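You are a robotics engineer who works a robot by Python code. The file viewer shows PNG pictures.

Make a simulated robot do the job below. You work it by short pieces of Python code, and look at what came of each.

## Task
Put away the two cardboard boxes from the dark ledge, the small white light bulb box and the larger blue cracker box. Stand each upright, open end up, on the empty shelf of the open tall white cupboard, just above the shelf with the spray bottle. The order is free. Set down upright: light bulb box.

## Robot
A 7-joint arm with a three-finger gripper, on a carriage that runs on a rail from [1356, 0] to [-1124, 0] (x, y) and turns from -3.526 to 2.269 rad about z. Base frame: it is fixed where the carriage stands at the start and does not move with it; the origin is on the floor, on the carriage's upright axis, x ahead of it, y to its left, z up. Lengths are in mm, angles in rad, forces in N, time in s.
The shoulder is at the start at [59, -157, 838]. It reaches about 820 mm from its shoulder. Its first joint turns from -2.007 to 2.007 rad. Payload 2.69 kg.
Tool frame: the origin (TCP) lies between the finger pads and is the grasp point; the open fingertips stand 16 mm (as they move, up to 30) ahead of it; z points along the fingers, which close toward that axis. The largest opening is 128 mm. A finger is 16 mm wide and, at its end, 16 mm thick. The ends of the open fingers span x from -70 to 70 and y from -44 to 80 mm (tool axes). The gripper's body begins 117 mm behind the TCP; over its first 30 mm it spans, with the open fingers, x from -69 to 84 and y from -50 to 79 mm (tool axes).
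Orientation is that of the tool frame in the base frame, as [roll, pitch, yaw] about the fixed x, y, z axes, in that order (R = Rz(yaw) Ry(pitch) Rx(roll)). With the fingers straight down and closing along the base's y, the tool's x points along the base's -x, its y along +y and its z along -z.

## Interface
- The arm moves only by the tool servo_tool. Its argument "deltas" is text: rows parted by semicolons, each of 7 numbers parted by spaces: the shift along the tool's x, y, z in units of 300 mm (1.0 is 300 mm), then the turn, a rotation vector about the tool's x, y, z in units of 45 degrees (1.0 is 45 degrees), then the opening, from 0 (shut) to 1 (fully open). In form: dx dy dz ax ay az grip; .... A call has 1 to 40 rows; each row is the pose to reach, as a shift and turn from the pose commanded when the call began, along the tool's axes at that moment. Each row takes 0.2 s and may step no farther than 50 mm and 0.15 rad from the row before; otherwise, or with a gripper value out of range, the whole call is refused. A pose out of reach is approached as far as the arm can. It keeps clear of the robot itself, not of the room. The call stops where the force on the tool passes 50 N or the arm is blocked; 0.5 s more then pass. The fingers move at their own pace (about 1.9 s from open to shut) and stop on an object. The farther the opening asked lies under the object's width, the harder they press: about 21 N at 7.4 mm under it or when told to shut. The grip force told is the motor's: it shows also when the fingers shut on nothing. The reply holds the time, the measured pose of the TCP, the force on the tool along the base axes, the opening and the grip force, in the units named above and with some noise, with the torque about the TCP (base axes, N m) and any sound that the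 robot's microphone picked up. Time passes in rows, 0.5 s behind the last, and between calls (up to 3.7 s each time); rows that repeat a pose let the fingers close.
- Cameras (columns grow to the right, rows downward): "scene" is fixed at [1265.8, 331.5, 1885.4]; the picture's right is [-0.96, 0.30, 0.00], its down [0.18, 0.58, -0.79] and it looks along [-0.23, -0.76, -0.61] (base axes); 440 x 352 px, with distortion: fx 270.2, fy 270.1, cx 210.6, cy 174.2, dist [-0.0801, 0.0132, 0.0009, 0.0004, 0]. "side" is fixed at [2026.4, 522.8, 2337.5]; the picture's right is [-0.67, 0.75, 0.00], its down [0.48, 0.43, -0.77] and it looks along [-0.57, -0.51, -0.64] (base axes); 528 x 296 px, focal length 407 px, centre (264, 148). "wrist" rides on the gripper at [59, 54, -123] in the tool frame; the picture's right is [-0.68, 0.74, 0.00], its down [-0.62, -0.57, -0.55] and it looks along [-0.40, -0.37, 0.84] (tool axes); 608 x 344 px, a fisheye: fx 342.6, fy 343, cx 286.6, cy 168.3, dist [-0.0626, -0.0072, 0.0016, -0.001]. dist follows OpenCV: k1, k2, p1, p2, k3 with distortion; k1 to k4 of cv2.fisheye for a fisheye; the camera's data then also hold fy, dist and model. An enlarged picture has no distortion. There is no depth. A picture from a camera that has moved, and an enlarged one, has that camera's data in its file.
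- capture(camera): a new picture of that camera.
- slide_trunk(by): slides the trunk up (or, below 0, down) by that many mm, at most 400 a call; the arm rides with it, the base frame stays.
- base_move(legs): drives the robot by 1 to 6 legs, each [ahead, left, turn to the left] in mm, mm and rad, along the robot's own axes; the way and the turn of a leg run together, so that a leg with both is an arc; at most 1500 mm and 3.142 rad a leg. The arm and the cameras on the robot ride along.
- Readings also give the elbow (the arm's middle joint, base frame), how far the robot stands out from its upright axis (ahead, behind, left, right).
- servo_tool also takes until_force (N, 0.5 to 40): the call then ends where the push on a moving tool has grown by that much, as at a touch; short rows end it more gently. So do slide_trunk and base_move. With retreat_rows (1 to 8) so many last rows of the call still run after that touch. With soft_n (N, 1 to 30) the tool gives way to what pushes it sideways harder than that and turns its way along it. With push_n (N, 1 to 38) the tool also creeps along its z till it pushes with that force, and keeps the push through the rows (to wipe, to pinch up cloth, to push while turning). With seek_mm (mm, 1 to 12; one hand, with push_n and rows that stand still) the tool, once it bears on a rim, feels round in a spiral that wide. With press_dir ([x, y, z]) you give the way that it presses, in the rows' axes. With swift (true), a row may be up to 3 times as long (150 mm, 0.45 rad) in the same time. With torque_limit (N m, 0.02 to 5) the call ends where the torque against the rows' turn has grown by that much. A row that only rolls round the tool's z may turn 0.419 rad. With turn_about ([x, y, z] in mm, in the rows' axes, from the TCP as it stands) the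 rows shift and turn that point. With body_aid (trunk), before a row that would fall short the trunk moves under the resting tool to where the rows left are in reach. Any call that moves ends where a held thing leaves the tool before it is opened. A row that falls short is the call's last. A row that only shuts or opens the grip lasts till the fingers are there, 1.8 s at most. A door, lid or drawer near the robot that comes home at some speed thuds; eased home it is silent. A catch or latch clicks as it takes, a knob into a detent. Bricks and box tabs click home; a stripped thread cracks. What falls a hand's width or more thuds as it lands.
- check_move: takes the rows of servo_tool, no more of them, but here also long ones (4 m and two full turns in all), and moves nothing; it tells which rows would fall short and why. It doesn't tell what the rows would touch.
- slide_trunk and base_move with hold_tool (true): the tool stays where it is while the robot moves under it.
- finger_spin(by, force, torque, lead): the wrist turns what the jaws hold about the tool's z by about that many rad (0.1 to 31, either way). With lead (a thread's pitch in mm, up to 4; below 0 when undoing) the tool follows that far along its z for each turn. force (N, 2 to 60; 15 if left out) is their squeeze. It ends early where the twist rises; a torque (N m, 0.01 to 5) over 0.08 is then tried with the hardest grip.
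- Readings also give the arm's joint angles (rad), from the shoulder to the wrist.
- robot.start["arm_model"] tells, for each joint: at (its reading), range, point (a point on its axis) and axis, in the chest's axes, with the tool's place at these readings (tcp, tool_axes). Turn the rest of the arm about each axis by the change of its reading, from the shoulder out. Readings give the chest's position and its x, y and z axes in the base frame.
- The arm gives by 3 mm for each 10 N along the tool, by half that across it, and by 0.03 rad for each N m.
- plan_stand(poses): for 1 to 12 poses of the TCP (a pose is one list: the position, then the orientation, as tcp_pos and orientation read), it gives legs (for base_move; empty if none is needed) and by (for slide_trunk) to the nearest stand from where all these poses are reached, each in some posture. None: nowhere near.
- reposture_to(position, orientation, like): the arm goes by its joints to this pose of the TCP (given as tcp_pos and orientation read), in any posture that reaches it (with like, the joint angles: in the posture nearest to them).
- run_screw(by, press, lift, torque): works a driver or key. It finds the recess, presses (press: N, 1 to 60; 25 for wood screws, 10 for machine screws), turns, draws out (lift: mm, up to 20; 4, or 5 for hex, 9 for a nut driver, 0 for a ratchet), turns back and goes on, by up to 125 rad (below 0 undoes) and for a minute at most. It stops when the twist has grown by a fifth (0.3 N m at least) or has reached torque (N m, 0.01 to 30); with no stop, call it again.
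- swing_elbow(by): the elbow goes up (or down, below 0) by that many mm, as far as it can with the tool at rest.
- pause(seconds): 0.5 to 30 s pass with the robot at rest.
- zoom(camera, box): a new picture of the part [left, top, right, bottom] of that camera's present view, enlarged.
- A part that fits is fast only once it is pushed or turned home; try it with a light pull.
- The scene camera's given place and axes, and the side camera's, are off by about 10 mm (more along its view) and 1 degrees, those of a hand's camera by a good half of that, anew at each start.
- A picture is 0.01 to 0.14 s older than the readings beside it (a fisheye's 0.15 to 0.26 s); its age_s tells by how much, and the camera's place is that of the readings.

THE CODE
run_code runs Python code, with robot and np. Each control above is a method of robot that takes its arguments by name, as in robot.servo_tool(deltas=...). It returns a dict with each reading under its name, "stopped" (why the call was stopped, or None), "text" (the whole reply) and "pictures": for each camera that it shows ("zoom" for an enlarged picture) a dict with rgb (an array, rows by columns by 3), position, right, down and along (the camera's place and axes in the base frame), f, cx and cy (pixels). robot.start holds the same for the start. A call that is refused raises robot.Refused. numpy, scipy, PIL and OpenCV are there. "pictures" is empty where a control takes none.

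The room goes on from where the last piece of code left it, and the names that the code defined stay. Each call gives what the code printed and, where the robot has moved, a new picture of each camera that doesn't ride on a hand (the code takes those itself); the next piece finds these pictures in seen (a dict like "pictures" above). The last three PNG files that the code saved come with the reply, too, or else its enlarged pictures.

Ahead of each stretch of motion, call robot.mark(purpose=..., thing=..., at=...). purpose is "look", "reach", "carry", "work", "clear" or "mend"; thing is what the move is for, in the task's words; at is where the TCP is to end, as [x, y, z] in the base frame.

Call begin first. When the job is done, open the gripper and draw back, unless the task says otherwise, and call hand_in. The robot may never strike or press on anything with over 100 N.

Request:
begin()

```text
The code runs in /workdir/runs/start0.
time_s: 0.0
tcp_pos: [54.6, -392.7, 865.3]
orientation: [-3.141, -0.001, 3.141]
force: [0.0, -0.4, 0.5]
wrist_torque: [-0.01, 0.0, -0.01]
opening: 128.1
gripper_force: 0.0
joint angles: [1.58, 0.009, -0.119, 1.848, -0.515, 1.693, -2.103]
elbow: [57.8, -156.5, 1146.0]
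trunk travel left (down, up): [-475.0, 515.0]
robot x, y, heading: [2.5, -1.3, 0.003]
stands out: [1566.0, 1334.0, 237.0, 450.0]
chest position: [-0.6, -0.7, 857.6]
chest axes: [[1.0, 0.0, 0.0], [0.0, 1.0, 0.0], [0.0, 0.0, 1.0]]
at 0 s; pictures: scene, side
```

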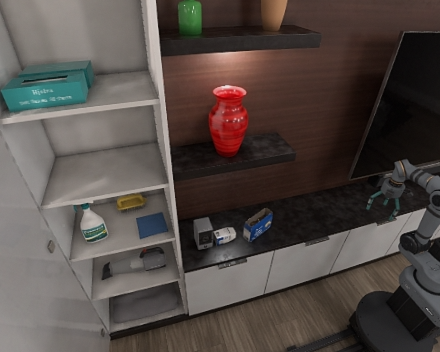

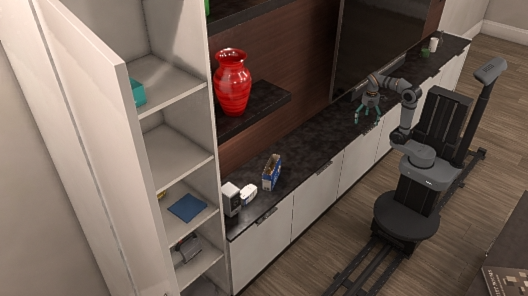

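```python
import numpy as np, cv2
from PIL import Image
print(robot.start.keys())
for k,v in robot.start.items():
    if k not in('pictures',): print(k, v)
for c,p in robot.start['pictures'].items():
    print(c,{k:v for k,v in p.items() if k!='rgb'})
z1=robot.zoom(camera='scene',box=[180,190,290,278])
z2=robot.zoom(camera='side',box=[205,140,305,230])
for z in (z1,z2):
    p=z['pictures']['zoom']; print({k:v for k,v in p.items() if k!='rgb'},p['rgb'].shape)
```

```text
dict_keys(['stopped', 'text', 'time_s', 'tcp_pos', 'orientation', 'force', 'wrist_torque', 'opening', 'gripper_force', 'joint angles', 'elbow', 'trunk travel left (down, up)', 'robot x, y, heading', 'stands out', 'chest position', 'chest axes', 'pictures', 'arm_model'])
stopped None
text time_s: 0.0
tcp_pos: [54.6, -392.7, 865.3]
orientation: [-3.141, -0.001, 3.141]
force: [0.0, -0.4, 0.5]
wrist_torque: [-0.01, 0.0, -0.01]
opening: 128.1
gripper_force: 0.0
joint angles: [1.58, 0.009, -0.119, 1.848, -0.515, 1.693, -2.103]
elbow: [57.8, -156.5, 1146.0]
trunk travel left (down, up): [-475.0, 515.0]
robot x, y, heading: [2.5, -1.3, 0.003]
stands out: [1566.0, 1334.0, 237.0, 450.0]
chest position: [-0.6, -0.7, 857.6]
chest axes: [[1.0, 0.0, 0.0], [0.0, 1.0, 0.0], [0.0, 0.0, 1.0]]
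time_s 0.0
tcp_pos [54.6, -392.7, 865.3]
orientation [-3.141, -0.001, 3.141]
force [0.0, -0.4, 0.5]
wrist_torque [-0.01, 0.0, -0.01]
opening 128.1
gripper_force 0.0
joint angles [1.58, 0.009, -0.119, 1.848, -0.515, 1.693, -2.103]
elbow [57.8, -156.5, 1146.0]
trunk travel left (down, up) [-475.0, 515.0]
robot x, y, heading [2.5, -1.3, 0.003]
stands out [1566.0, 1334.0, 237.0, 450.0]
chest position [-0.6, -0.7, 857.6]
chest axes [[1.0, 0.0, 0.0], [0.0, 1.0, 0.0], [0.0, 0.0, 1.0]]
arm_model {'at': [1.57952, 0.00803, -0.11851, 1.8483, -0.5147, 1.69349, -2.10242], 'range': [[-1.95477, 1.95477], [-2.35619, 2.35619], [-0.31416, 2.70526], [0.03491, 2.56563], [-2.86234, 2.86234], [-2.86234, 2.86234], [-3.00197, 3.00197]], 'point': [[60.0, 0.0, -100.0], [58.6, -157.0, -20.0], [58.6, -157.0, 0.0], [58.6, -157.9, 289.3], [57.3, -237.1, 312.2], [54.6, -393.6, 287.1], [54.6, -393.6, 217.1]], 'axis': [[0.0, 0.0, -1.0], [0.0, 0.0, -1.0], [0.9999, -0.0169, 0.0], [0.9999, -0.0169, 0.0], [-0.0167, -0.9872, -0.1584], [0.7464, -0.439, -0.5002], [0.0, 0.0, -1.0]], 'slides': [False, False, False, False, False, False, False], 'tcp': [54.6, -393.6, 7.1], 'tool_axes': [[-1.0, 0.0001, 0.0], [0.0001, 1.0, 0.0], [0.0, 0.0, -1.0]]}
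scene {'position': array([1265.8,  331.5, 1885.4]), 'right': array([-0.9553,  0.2957,  0.    ]), 'down': array([ 0.1807,  0.5837, -0.7916]), 'along': array([-0.2341, -0.7562, -0.6111]), 'f': 270.2, 'cx': 210.6, 'cy': 174.2, 'fy': 270.1, 'dist': array([-0.0801,  0.0132,  0.0009,  0.0004,  0.    ]), 'model': 'radial', 'age_s': 0.122}
wrist {'position': array([  -3.9, -339.6,  988.5]), 'right': array([ 6.766e-01,  7.363e-01, -5.000e-04]), 'down': array([ 0.6156, -0.5654,  0.549 ]), 'along': array([ 0.404 , -0.3717, -0.8358]), 'f': 342.6, 'cx': 286.6, 'cy': 168.3, 'fy': 343.0, 'dist': array([-0.0626, -0.0072,  0.0016, -0.001 ]), 'model': 'fisheye', 'age_s': 0.171}
side {'position': array([2026.4,  522.8, 2337.5]), 'right': array([-0.667 ,  0.7451,  0.    ]), 'down': array([ 0.4761,  0.4262, -0.7692]), 'along': array([-0.5731, -0.5131, -0.639 ]), 'f': 406.6, 'cx': 264.0, 'cy': 148.0, 'age_s': 0.097}
{'position': array([1265.8,  331.5, 1885.4]), 'right': array([-0.9553,  0.2957,  0.    ]), 'down': array([ 0.1807,  0.5837, -0.7916]), 'along': array([-0.2341, -0.7562, -0.6111]), 'f': 1054.6, 'cx': 122.8, 'cy': -61.7, 'age_s': 0.122} (351, 440, 3)
{'position': array([2026.4,  522.8, 2337.5]), 'right': array([-0.667 ,  0.7451,  0.    ]), 'down': array([ 0.4761,  0.4262, -0.7692]), 'along': array([-0.5731, -0.5131, -0.639 ]), 'f': 1337.3, 'cx': 293.6, 'cy': 26.3, 'age_s': 0.097} (296, 528, 3)
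at 0 s; pictures: 002_zoom.png, 003_zoom.png
```

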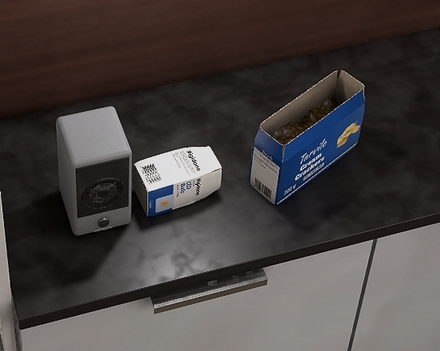

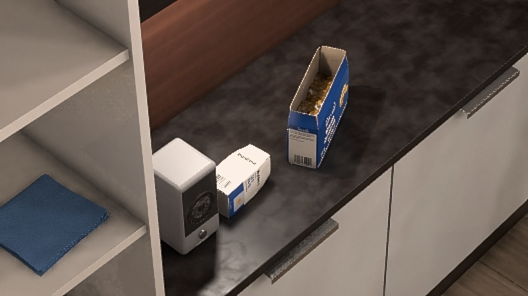

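```python
Z={}
def zoom(cam,box,name,up=2):
    z=robot.zoom(camera=cam,box=box)['pictures']['zoom']
    Z[name]=z
    im=Image.fromarray(z['rgb']); 
    im=im.resize((im.width*up,im.height*up),Image.LANCZOS)
    im.save(name+'.png')
    print(name,{k:v for k,v in z.items() if k in('f','cx','cy')},z['rgb'].shape)
    return z
zoom('scene',[185,205,255,261],'s_bulb')
zoom('side',[200,170,288,219],'d_bulb')
zoom('scene',[222,195,292,251],'s_crack')
```

```text
s_bulb {'f': 1667.9, 'cx': 161.2, 'cy': -190.4} (351, 440, 3)
d_bulb {'f': 2439.8, 'cx': 384.0, 'cy': -131.0} (296, 528, 3)
s_crack {'f': 1662.6, 'cx': -68.7, 'cy': -128.3} (351, 440, 3)
at 0 s; pictures: s_bulb.png, d_bulb.png, s_crack.png
```

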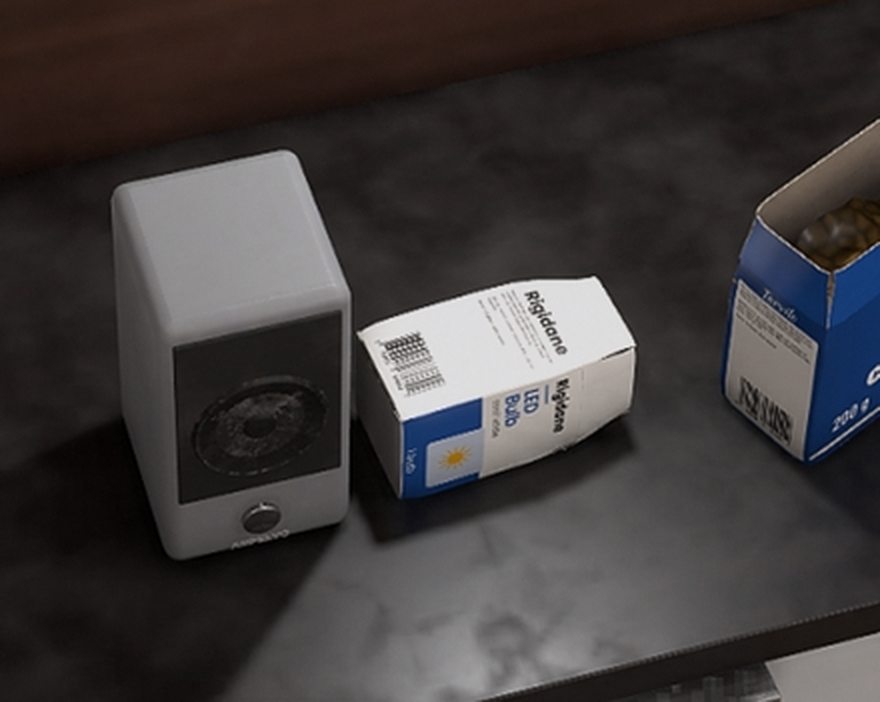

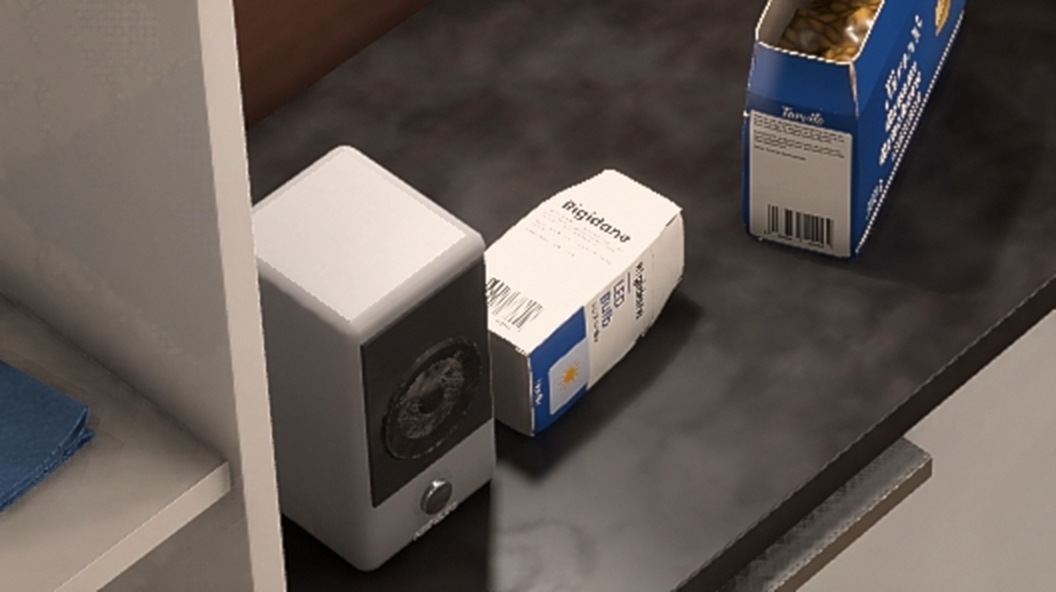

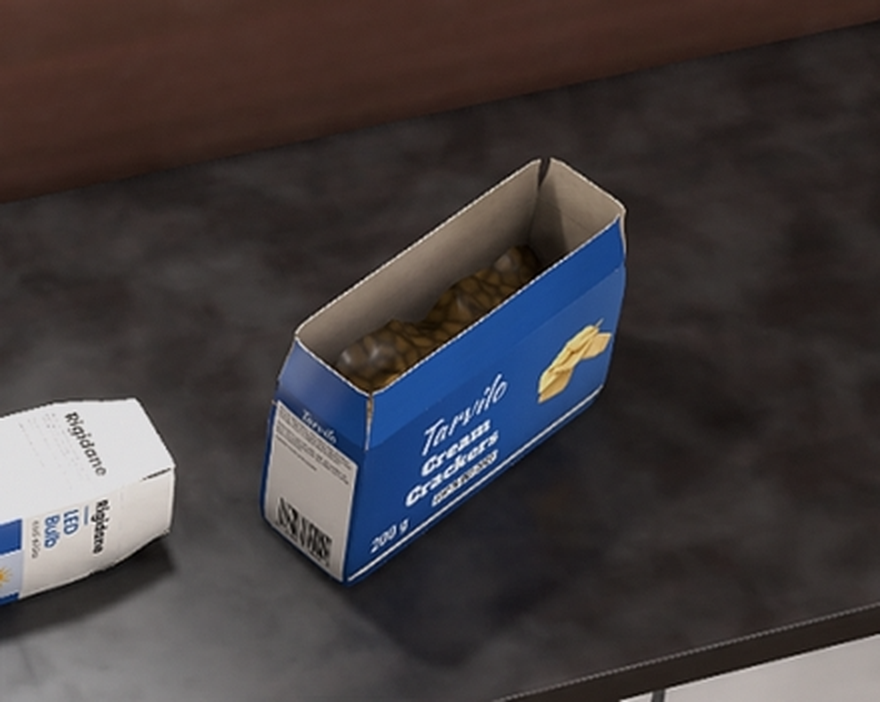

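```python
zoom('scene',[0,60,200,220],'s_cup')
zoom('side',[80,40,320,175],'d_cup')
zoom('side',[230,140,318,190],'d_crack')
```

```text
s_cup {'f': 555.2, 'cx': 461.7, 'cy': 251.3} (351, 440, 3)
d_cup {'f': 891.6, 'cx': 404.3, 'cy': 236.8} (296, 528, 3)
d_crack {'f': 2407.2, 'cx': 204.8, 'cy': 47.4} (296, 528, 3)
at 0 s; pictures: s_cup.png, d_cup.png, d_crack.png
```

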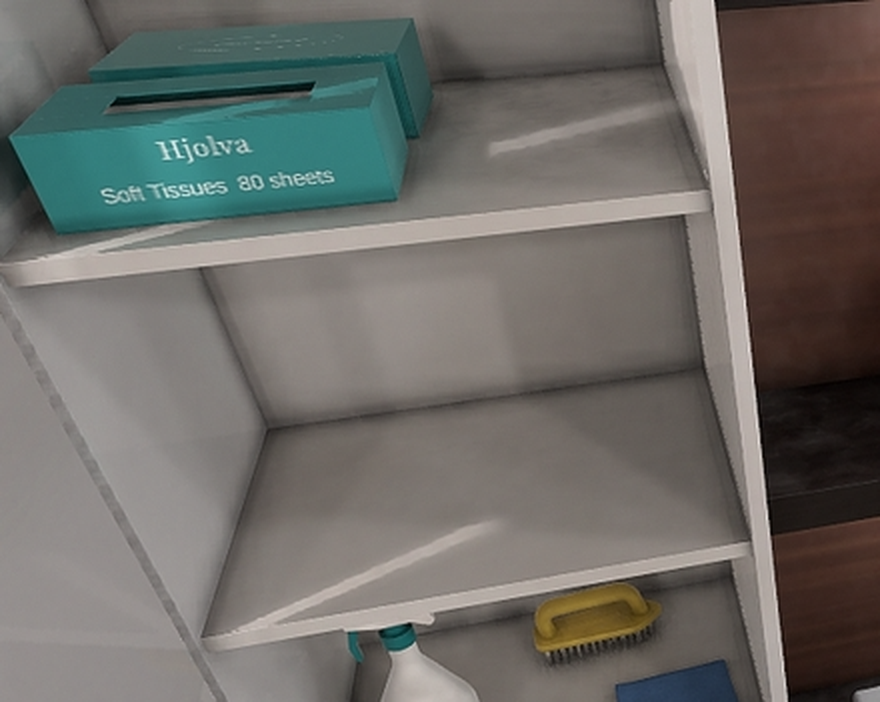

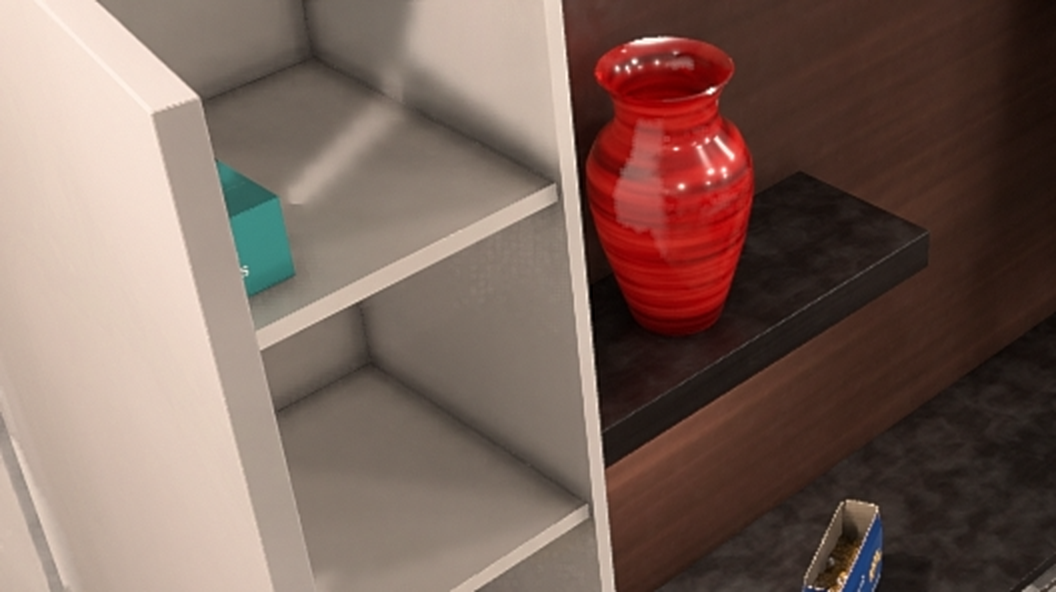

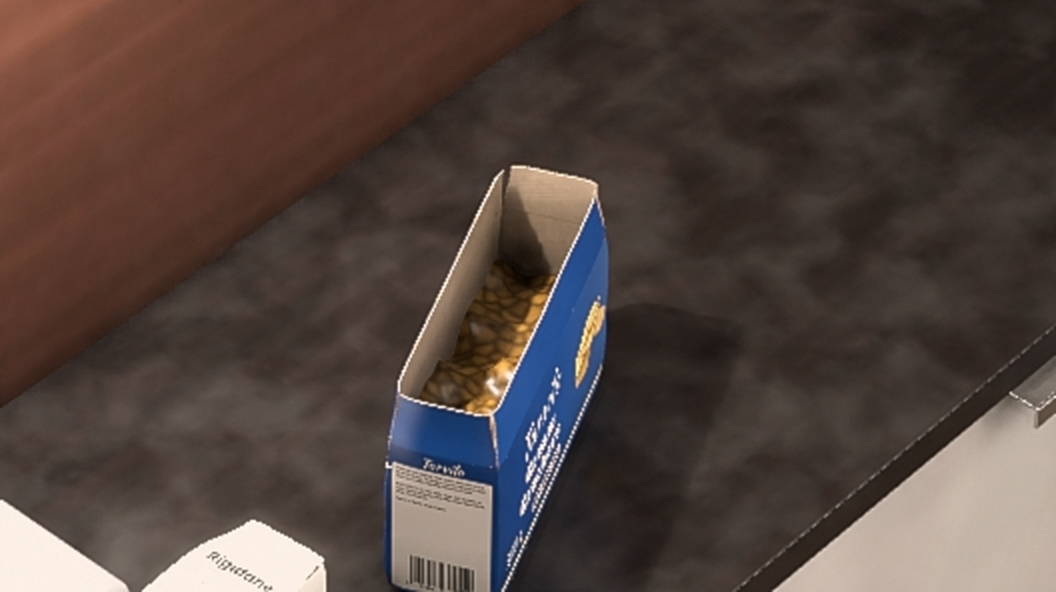

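```python
zoom('scene',[0,0,440,352],'s_all',3)
zoom('side',[0,0,528,296],'d_all',3)
w=robot.capture(camera='wrist')['pictures']['wrist']
Image.fromarray(w['rgb']).resize((1216,688),Image.LANCZOS).save('w0.png')
```

```text
s_all {'f': 246.5, 'cx': 210.1, 'cy': 174.0} (351, 440, 3)
d_all {'f': 406.6, 'cx': 264.0, 'cy': 148.0} (296, 528, 3)
at 0 s; pictures: s_all.png, d_all.png, w0.png
```

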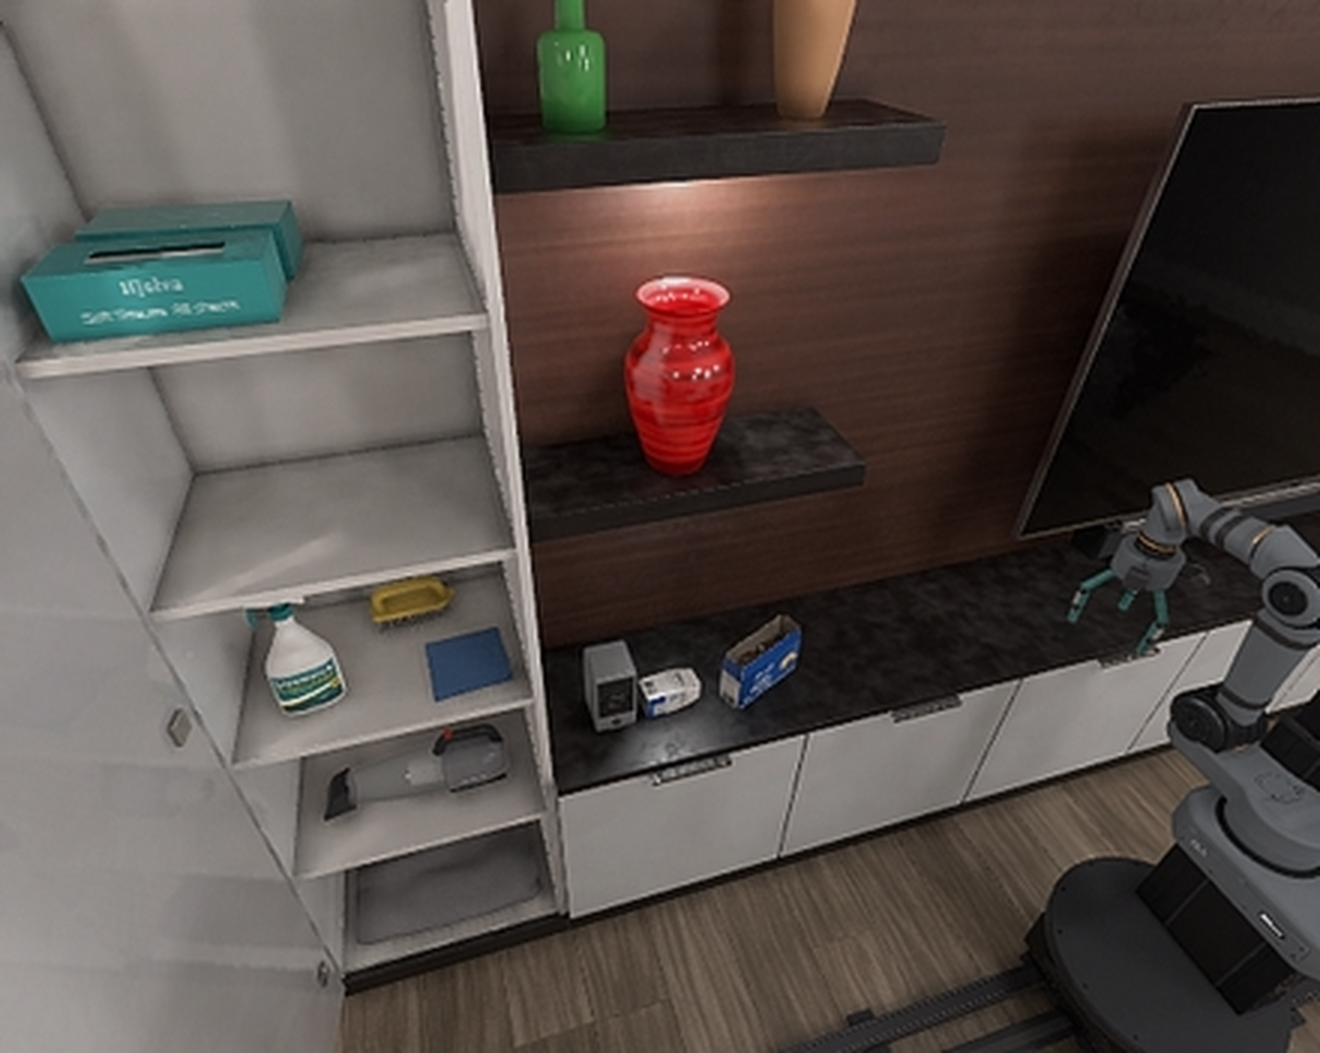

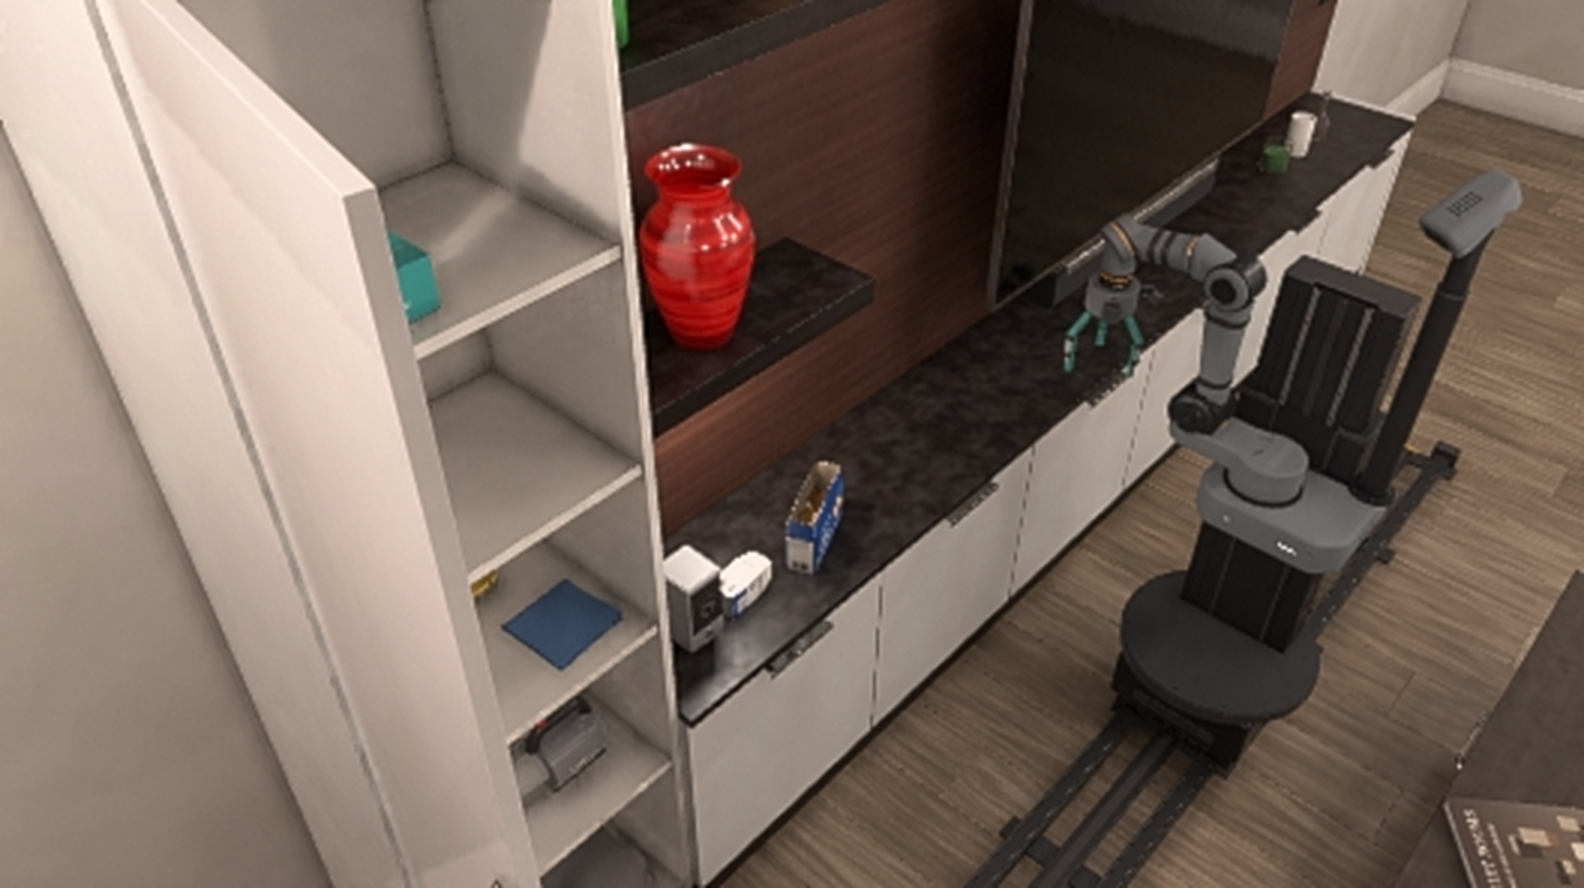

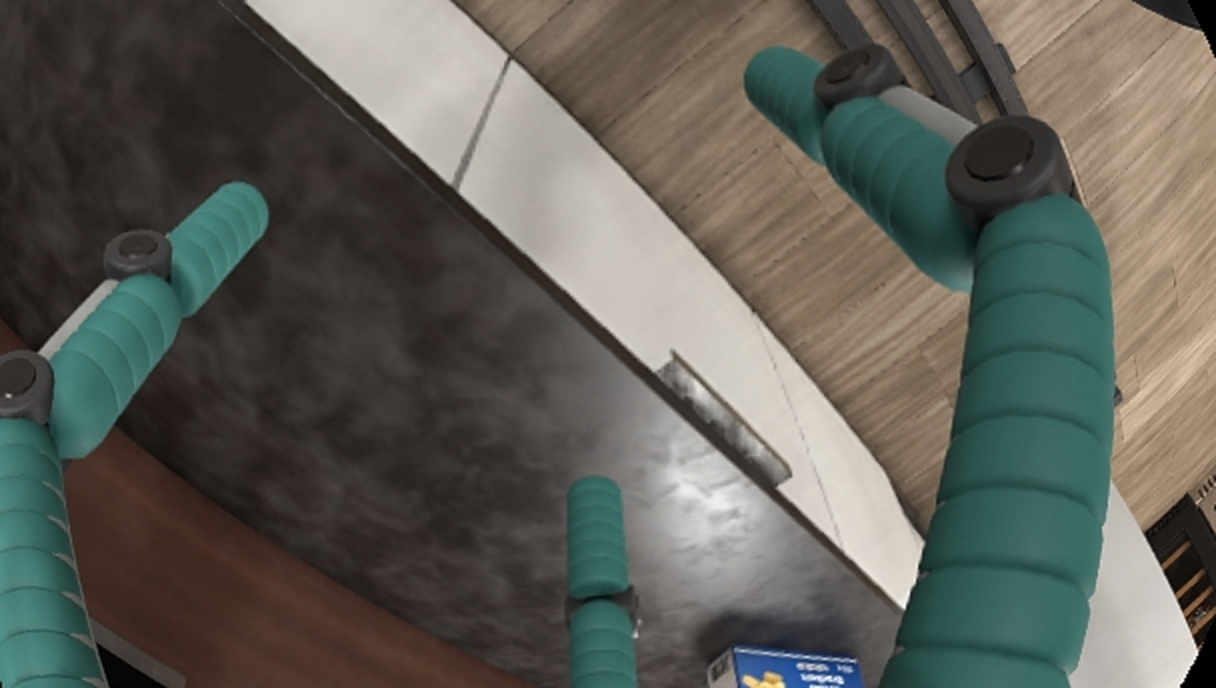

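```python
zoom('scene',[355,150,440,225],'s_hand')
zoom('side',[330,70,430,130],'d_hand')
zoom('scene',[160,225,320,335],'s_low')
```

```text
s_hand {'f': 1190.9, 'cx': -641.8, 'cy': 114.0} (351, 440, 3)
d_hand {'f': 2006.0, 'cx': -308.3, 'cy': 384.8} (296, 528, 3)
s_low {'f': 716.0, 'cx': 138.3, 'cy': -113.9} (351, 440, 3)
at 0 s; pictures: s_hand.png, d_hand.png, s_low.png
```

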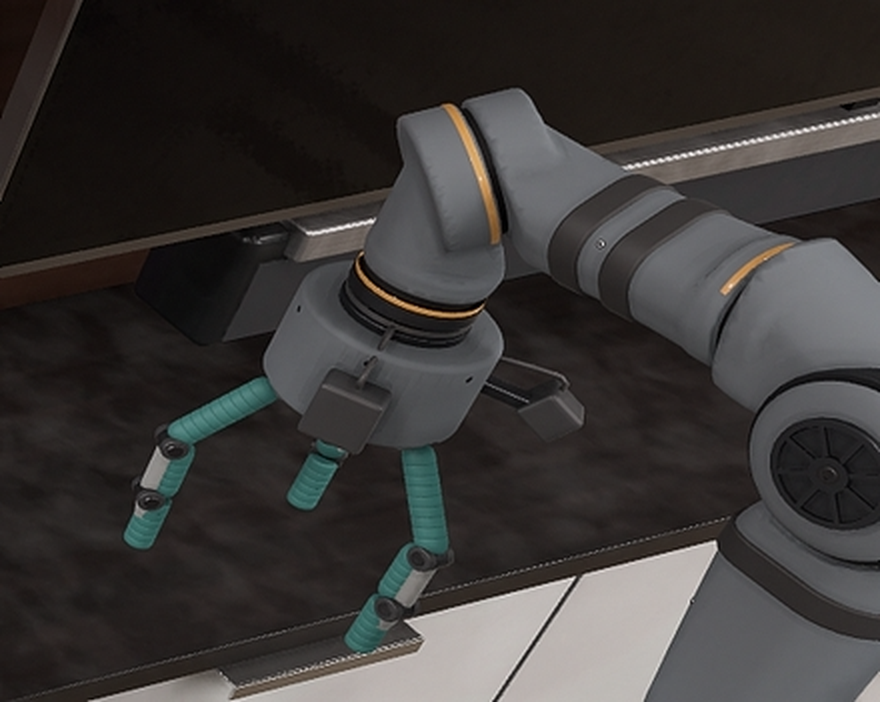

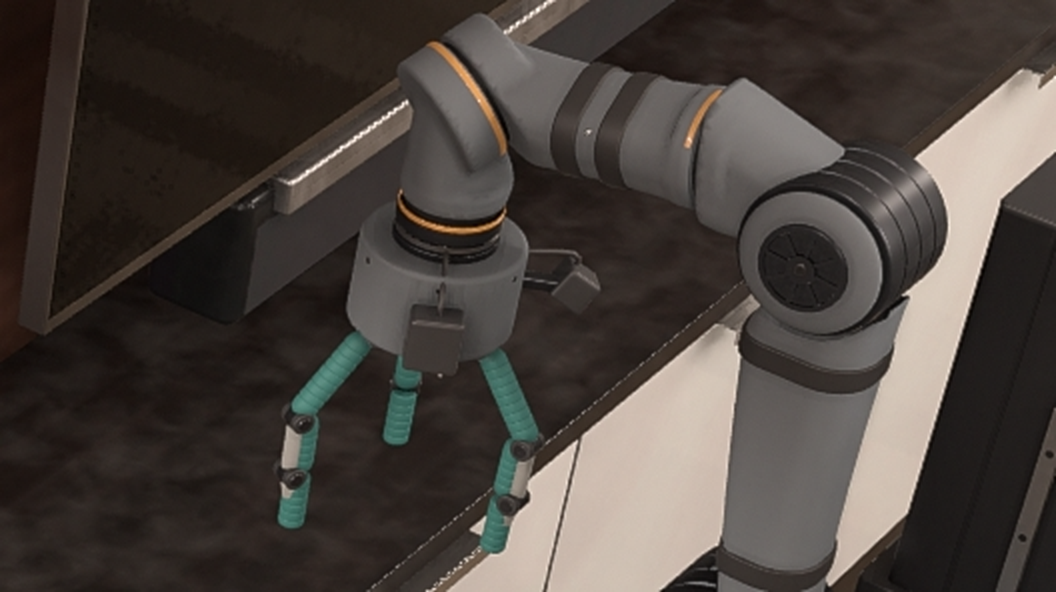

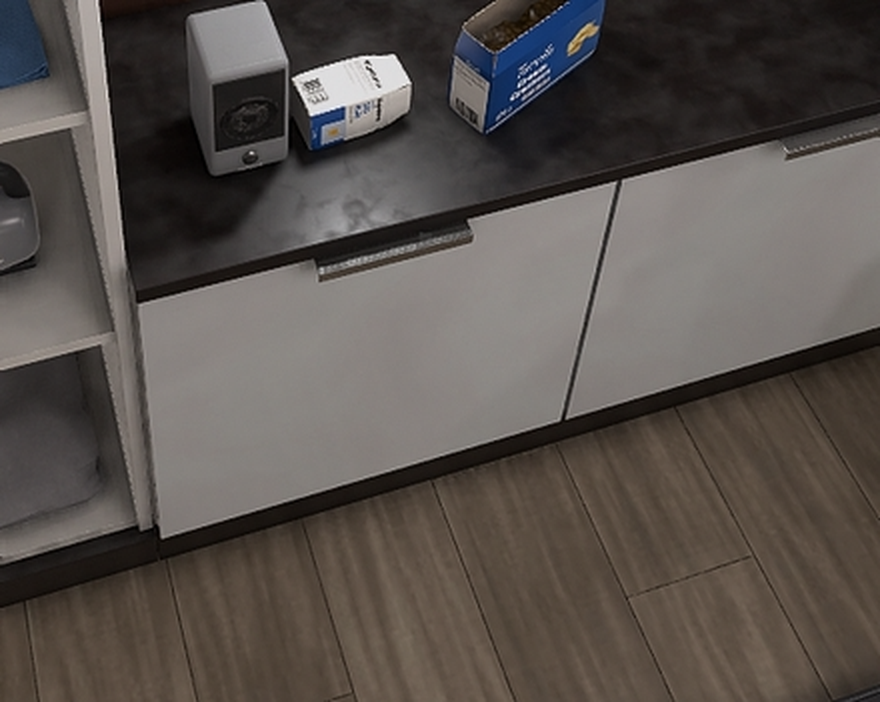

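```python
from scipy.spatial.transform import Rotation as Rot
from scipy.optimize import least_squares
UP={'s_all':3,'d_all':3}
def camR(p): return np.array([p['right'],p['down'],p['along']]).T
def ray0(name,U,V):
    z=Z[name];u=UP.get(name,2)
    d=np.array([(U/u-z['cx'])/z['f'],(V/u-z['cy'])/z['f'],1.]);d=camR(z)@d
    return z['position'],d/np.linalg.norm(d)
def tri(rs):
    A=np.zeros((3,3));b=np.zeros(3)
    for o,d in rs:
        M=np.eye(3)-np.outer(d,d);A+=M;b+=M@o
    X=np.linalg.solve(A,b)
    return X,[round(float(np.linalg.norm(np.cross(X-o,d))),1) for o,d in rs]
P={
'b_bot_tf':[('s_bulb',400,420),('d_bulb',529,353)],
'b_bot_bf':[('s_bulb',400,498),('d_bulb',533,434)],
'b_fl_tf':[('s_bulb',635,346),('d_bulb',682,208)],
'b_fl_tb':[('s_bulb',596,277),('d_bulb',610,170)],
'b_sun':[('s_bulb',454,458),('d_bulb',570,375)],
'c_bot':[('s_crack',345,583),('d_bulb',853,257)],
'c_t1':[('s_crack',371,394),('d_crack',494,414)],
'c_t2':[('s_crack',297,333),('d_crack',399,392)],
'c_t3':[('s_crack',545,158),('d_crack',508,168)],
'c_t4':[('s_crack',625,208),('d_crack',598,187)],
'c_lab1':[('s_crack',357,463),('d_crack',492,485)],
'c_lab2':[('s_crack',279,402),('d_crack',394,463)],
'sh_fr':[('s_cup',750,542),('d_cup',587,504)],
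'sh_br':[('s_cup',703,368),('d_cup',372,362)],
'up_fr':[('s_cup',709,190),('d_cup',556,184)],
'up_br':[('s_cup',664,65),('d_cup',312,57)],
'dk_fr':[('s_all',865,462),('d_cup',929,232)],
'dk_br':[('s_all',815,407),('d_cup',800,171)],
'spk_knob':[('s_bulb',261,516),('d_bulb',437,496)],
'spk_c':[('s_bulb',258,425),('d_bulb',430,400)],
'f1':[('s_hand',138,540),('d_hand',291,519)],
'f2':[('s_hand',303,501),('d_hand',396,436)],
'f3':[('s_hand',360,643),('d_hand',493,544)],
'elb':[('s_hand',829,474),('d_hand',801,268)],
'dot':[('s_hand',600,244),('d_hand',588,131)],
'ledge_fl':[('s_low',136,291),('d_all',691,718)],
'door1_t':[('s_low',618,181),('d_all',880,586)],
'door1_b':[('s_low',565,421),('d_all',873,729)],
'tis':[('s_cup',378,90),('d_cup',278,195)],
}
for k,v in P.items():
    X,e=tri([ray0(*o) for o in v]);print(k,X.round(),e)
```

```text
b_bot_tf [ 943. -594.  674.] [3.5, 3.5]
b_bot_bf [ 942. -594.  618.] [3.8, 3.8]
b_fl_tf [ 823. -608.  668.] [4.3, 4.3]
b_fl_tb [ 824. -655.  665.] [3.6, 3.6]
b_sun [ 916. -594.  637.] [3.8, 3.8]
c_bot [ 751. -560.  614.] [3.8, 3.8]
c_t1 [ 749. -565.  741.] [3.6, 3.6]
c_t2 [ 764. -612.  736.] [3.6, 3.6]
c_t3 [ 602. -683.  735.] [3.9, 3.9]
c_t4 [ 580. -642.  732.] [3.0, 3.0]
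c_lab1 [ 753. -562.  698.] [3.5, 3.5]
c_lab2 [ 771. -609.  695.] [4.0, 4.0]
sh_fr [1179. -529. 1186.] [3.7, 3.7]
sh_br [1174. -879. 1186.] [4.2, 4.2]
up_fr [1176. -530. 1547.] [3.5, 3.5]
up_br [1169. -890. 1543.] [3.8, 3.8]
dk_fr [ 522. -625. 1154.] [4.4, 4.4]
dk_br [ 484. -874. 1128.] [3.4, 3.4]
spk_knob [1010. -589.  637.] [3.2, 3.2]
spk_c [1011. -589.  702.] [3.3, 3.3]
f1 [  95. -426.  818.] [5.2, 5.2]
f2 [ -52. -434.  802.] [5.2, 5.2]
f3 [  42. -311.  826.] [5.1, 5.1]
elb [  41. -169. 1091.] [4.3, 4.3]
dot [  20. -322. 1113.] [3.7, 3.7]
ledge_fl [1160. -484.  621.] [5.9, 5.9]
door1_t [ 583. -528.  485.] [7.8, 7.8]
door1_b [ 613. -491.   50.] [3.6, 3.6]
tis [1405. -585. 1623.] [2.7, 2.7]
at 0 s; pictures: none, as the robot has not moved
```

```python
def mosaic(cam,W,H,nx,ny,F,size,c0):
    acc=np.zeros((size[1],size[0],3),np.float32);wt=np.zeros((size[1],size[0]),np.float32)
    for i in range(nx):
        for j in range(ny):
            l=max(0,W*i/nx-5);r=min(W,W*(i+1)/nx+5);t=max(0,H*j/ny-4);b=min(H,H*(j+1)/ny+4)
            z=robot.zoom(camera=cam,box=[int(l),int(t),int(r),int(b)])['pictures']['zoom']
            s=F/z['f']
            M=np.array([[s,0,(0.5-z['cx'])*s+c0[0]-0.5],[0,s,(0.5-z['cy'])*s+c0[1]-0.5]])
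            im=cv2.warpAffine(z['rgb'].astype(np.float32),M,size,flags=cv2.INTER_CUBIC,borderMode=cv2.BORDER_REPLICATE)
            m=np.zeros(z['rgb'].shape[:2],np.float32);m[2:-2,2:-2]=1
            m=cv2.warpAffine(m,M,size)
            acc+=im*m[...,None];wt+=m
    out=np.clip(acc/np.maximum(wt,1e-6)[...,None],0,255).astype(np.uint8)
    d=dict(z);d.update(rgb=out,f=F,cx=c0[0],cy=c0[1]);return d
Z['S']=mosaic('scene',440,352,4,4,900.,(1600,1260),(760,625));UP['S']=1
Z['D']=mosaic('side',528,296,4,4,406.6*3.5,(1848,1036),(924,518));UP['D']=1
Image.fromarray(Z['S']['rgb']).save('S.png');Image.fromarray(Z['D']['rgb']).save('D.png')
```

```text
at 0 s; pictures: S.png, D.png
```

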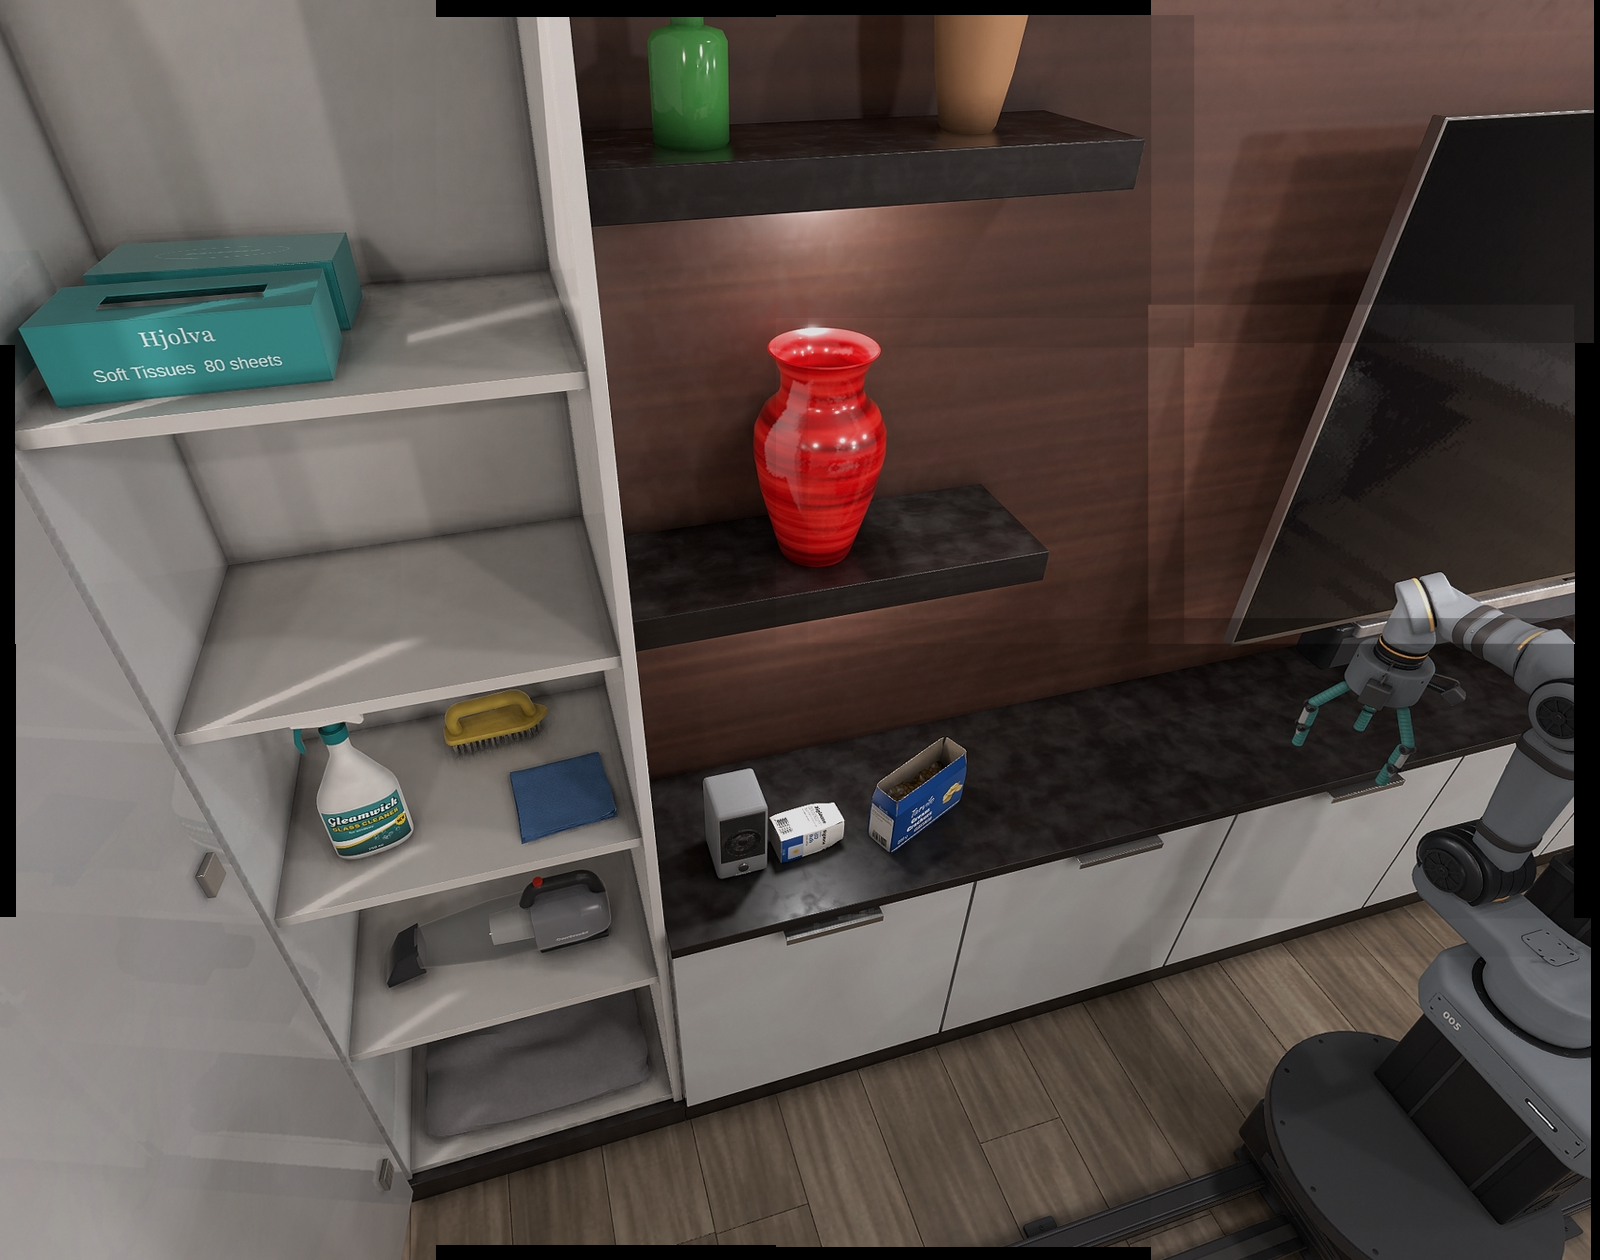

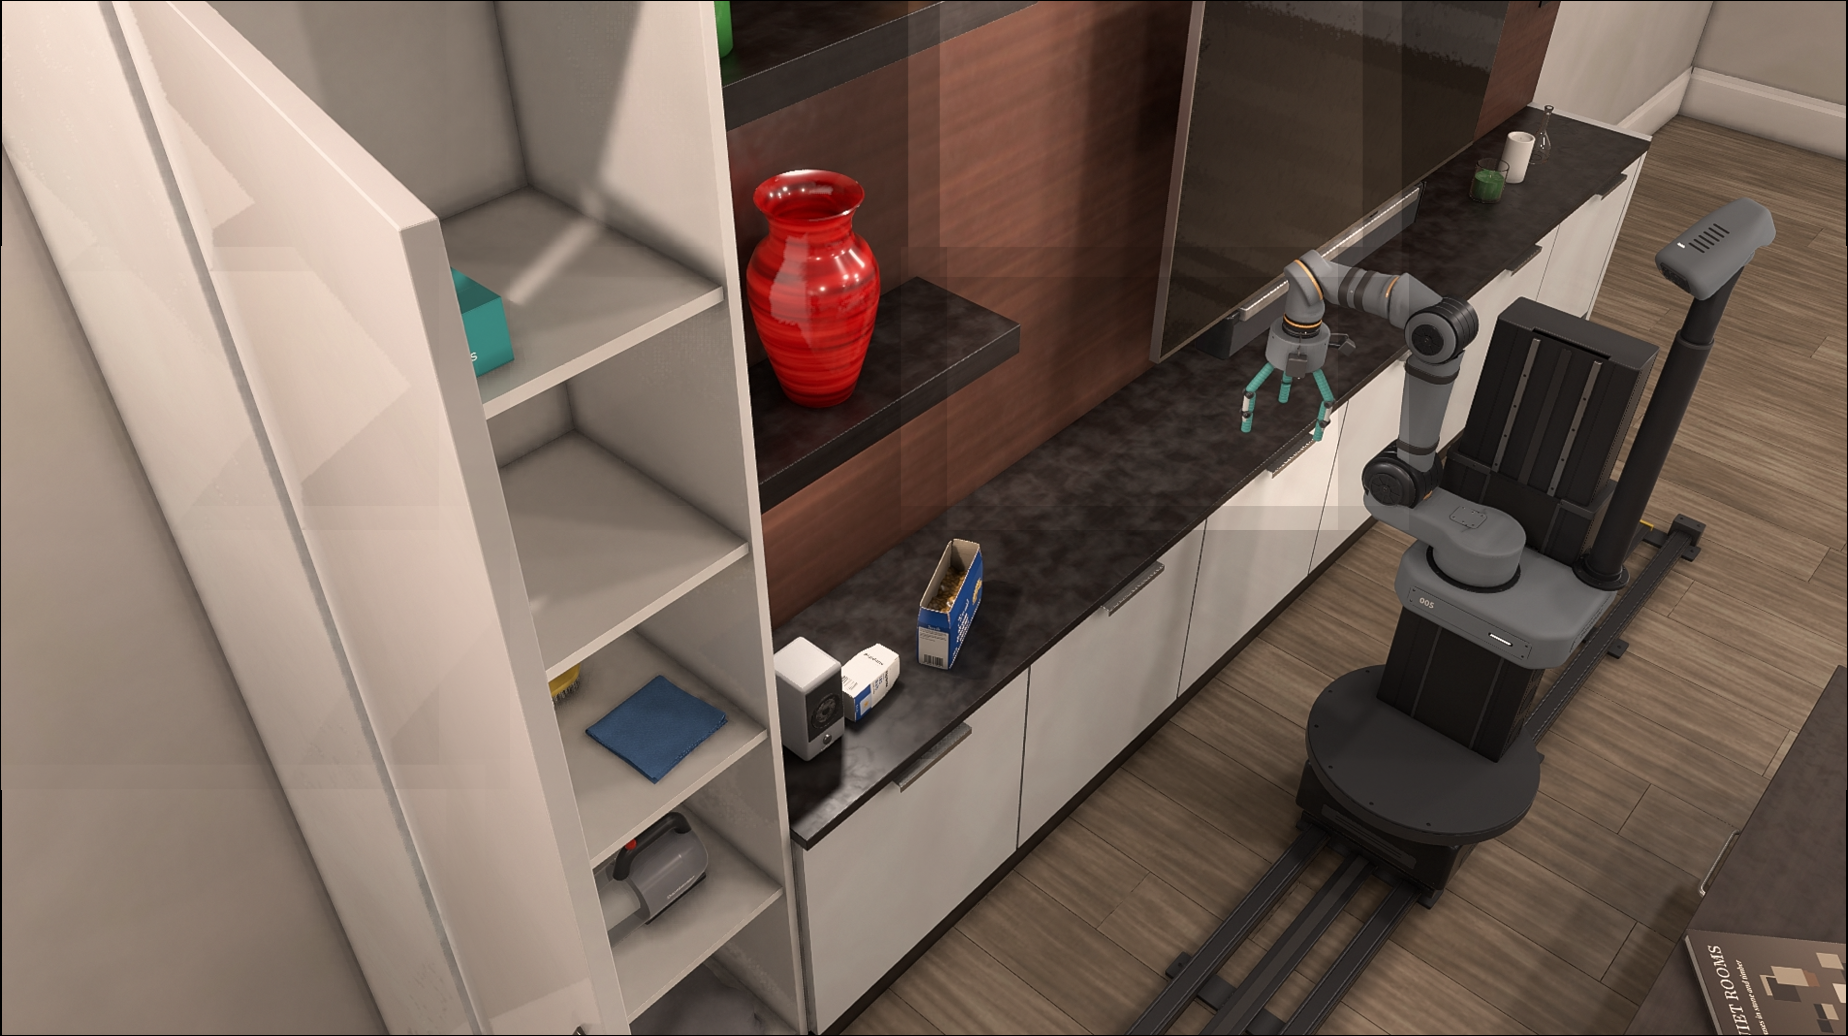

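```python
from scipy.ndimage import map_coordinates, gaussian_filter
G={k:gaussian_filter(Z[k]['rgb'].astype(float).mean(2),0.8) for k in 'SD'}
def refine(k,a,b,mode='edge',w=4):
    a=np.array(a,float);b=np.array(b,float)
    for it in range(2):
        t=(b-a)/np.linalg.norm(b-a);n=np.array([-t[1],t[0]])
        N=int(np.linalg.norm(b-a)/2);s=np.linspace(0,1,N);o=np.arange(-w,w+.01,.25)
        pts=a[None,None]+s[:,None,None]*(b-a)+o[None,:,None]*n
        I=map_coordinates(G[k],[pts[...,1]-.5,pts[...,0]-.5],order=3)
        I=gaussian_filter(I,(2,1))
        if mode=='edge':
            g=np.gradient(I,axis=1); sg=np.sign(g.sum()); g=g*sg
        else: g=-I
        off=o[g.argmax(1)]
        r=least_squares(lambda p:p[0]+p[1]*s-off,[np.median(off),0],loss='cauchy',f_scale=.3)
        a,b=a+n*r.x[0],b+n*(r.x[0]+r.x[1]); w=2.5
    return a,b,np.median(abs(r.fun))
L=[('S','z',(572,30),(668,930),'edge'),('S','z',(30,490),(400,1160),'dark'),('S','z',(1434,120),(1228,636),'edge'),
('S','z',(974,886),(942,1028),'dark'),('S','z',(1236,817),(1166,962),'dark'),
('S','x',(30,449),(580,386),'edge'),('S','x',(185,745),(615,668),'edge'),('S','x',(680,957),(1510,745),'edge'),('S','x',(690,1105),(1410,893),'edge'),('S','x',(595,225),(1130,189),'edge'),
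('S','x',(285,924),(635,847),'edge'),
('D','z',(715,10),(788,810),'edge'),('D','z',(110,10),(470,1020),'dark'),('D','z',(1192,5),(1151,355),'edge'),('D','z',(1030,670),(1018,845),'dark'),('D','z',(1206,522),(1179,692),'dark'),('D','z',(440,225),(628,1025),'edge'),
('D','x',(810,848),(1340,410),'edge'),('D','x',(822,1030),(1370,520),'edge'),('D','x',(490,417),(720,300),'edge'),('D','x',(552,680),(745,553),'edge'),('D','x',(730,130),(1030,6),'edge'),
]
LL=[]
for k,ax,a,b,m in L:
    a,b,e=refine(k,a,b,m)
    o,d1=ray0(k,*a);o,d2=ray0(k,*b);n=np.cross(d1,d2);n/=np.linalg.norm(n)
    LL.append((k,ax,n,np.linalg.norm(a-b)));print(k,ax,a.round(1),b.round(1),round(e,2),round(np.degrees(n['xyz'.index(ax)]),2))
def res(p):
    R={'S':Rot.from_rotvec(p[:3]),'D':Rot.from_rotvec(p[3:6])}
    return [R[k].apply(n)['xyz'.index(ax)]*l for k,ax,n,l in LL]
r=least_squares(res,np.zeros(6),loss='soft_l1',f_scale=.5);print(np.degrees(r.x).round(2),r.fun.round(1))
```

```text
S z [570.6  30.1] [665.1 930.3] 0.0 0.18
S z [ 25.4 492.6] [ 398.5 1160.8] 0.18 0.28
S z [1431.4  119. ] [1224.6  634.7] 0.15 -0.03
S z [974.6 886.1] [ 941.1 1027.8] 0.0 -0.03
S z [1236.  817.] [1165.7  961.9] 0.0 -0.1
S x [ 30.1 449.5] [580.4 389.2] 0.0 0.53
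S x [185.1 745.7] [615.1 668.3] 0.01 0.74
S x [680.1 957.4] [1509.9  744.4] 0.01 0.88
S x [ 690.3 1106.1] [1410.2  893.6] 0.01 0.91
S x [595.1 226.6] [1130.   189.6] 0.01 0.41
S x [285.5 926.3] [635.1 847.4] 0.0 0.85
D z [714.9  10. ] [787.7 810. ] 0.01 0.18
D z [112.4   9.2] [ 474.2 1018.5] 0.05 0.34
D z [1191.9    5. ] [1149.4  354.8] 0.01 0.07
D z [1029.5  670. ] [1017.2  844.9] 0.01 0.11
D z [1206.2  522. ] [1178.   691.8] 0.0 0.05
D z [440.1 225. ] [ 629.1 1024.8] 0.0 0.24
D x [810.6 848.8] [1338.5  408.2] 0.02 0.63
D x [ 823.7 1031.8] [1368.3  518.2] 0.0 0.64
D x [490.5 417.9] [720.9 301.8] 0.0 0.59
D x [552. 680.] [746.  554.5] 0.0 0.61
D x [730.1 130.3] [1029.9    5.7] 0.03 0.53
[-0.22  0.2   0.91 -0.18  0.39  0.51] [ 0.  -0.   0.  -0.1 -0.1 -0.   0.  -0.  -0.   0.   0.1 -0.1  0.5  0.1
  0.1  0.1 -0.3 -0.1  0.2 -0.1 -0.1 -0.4]
at 0 s; pictures: none, as the robot has not moved
```

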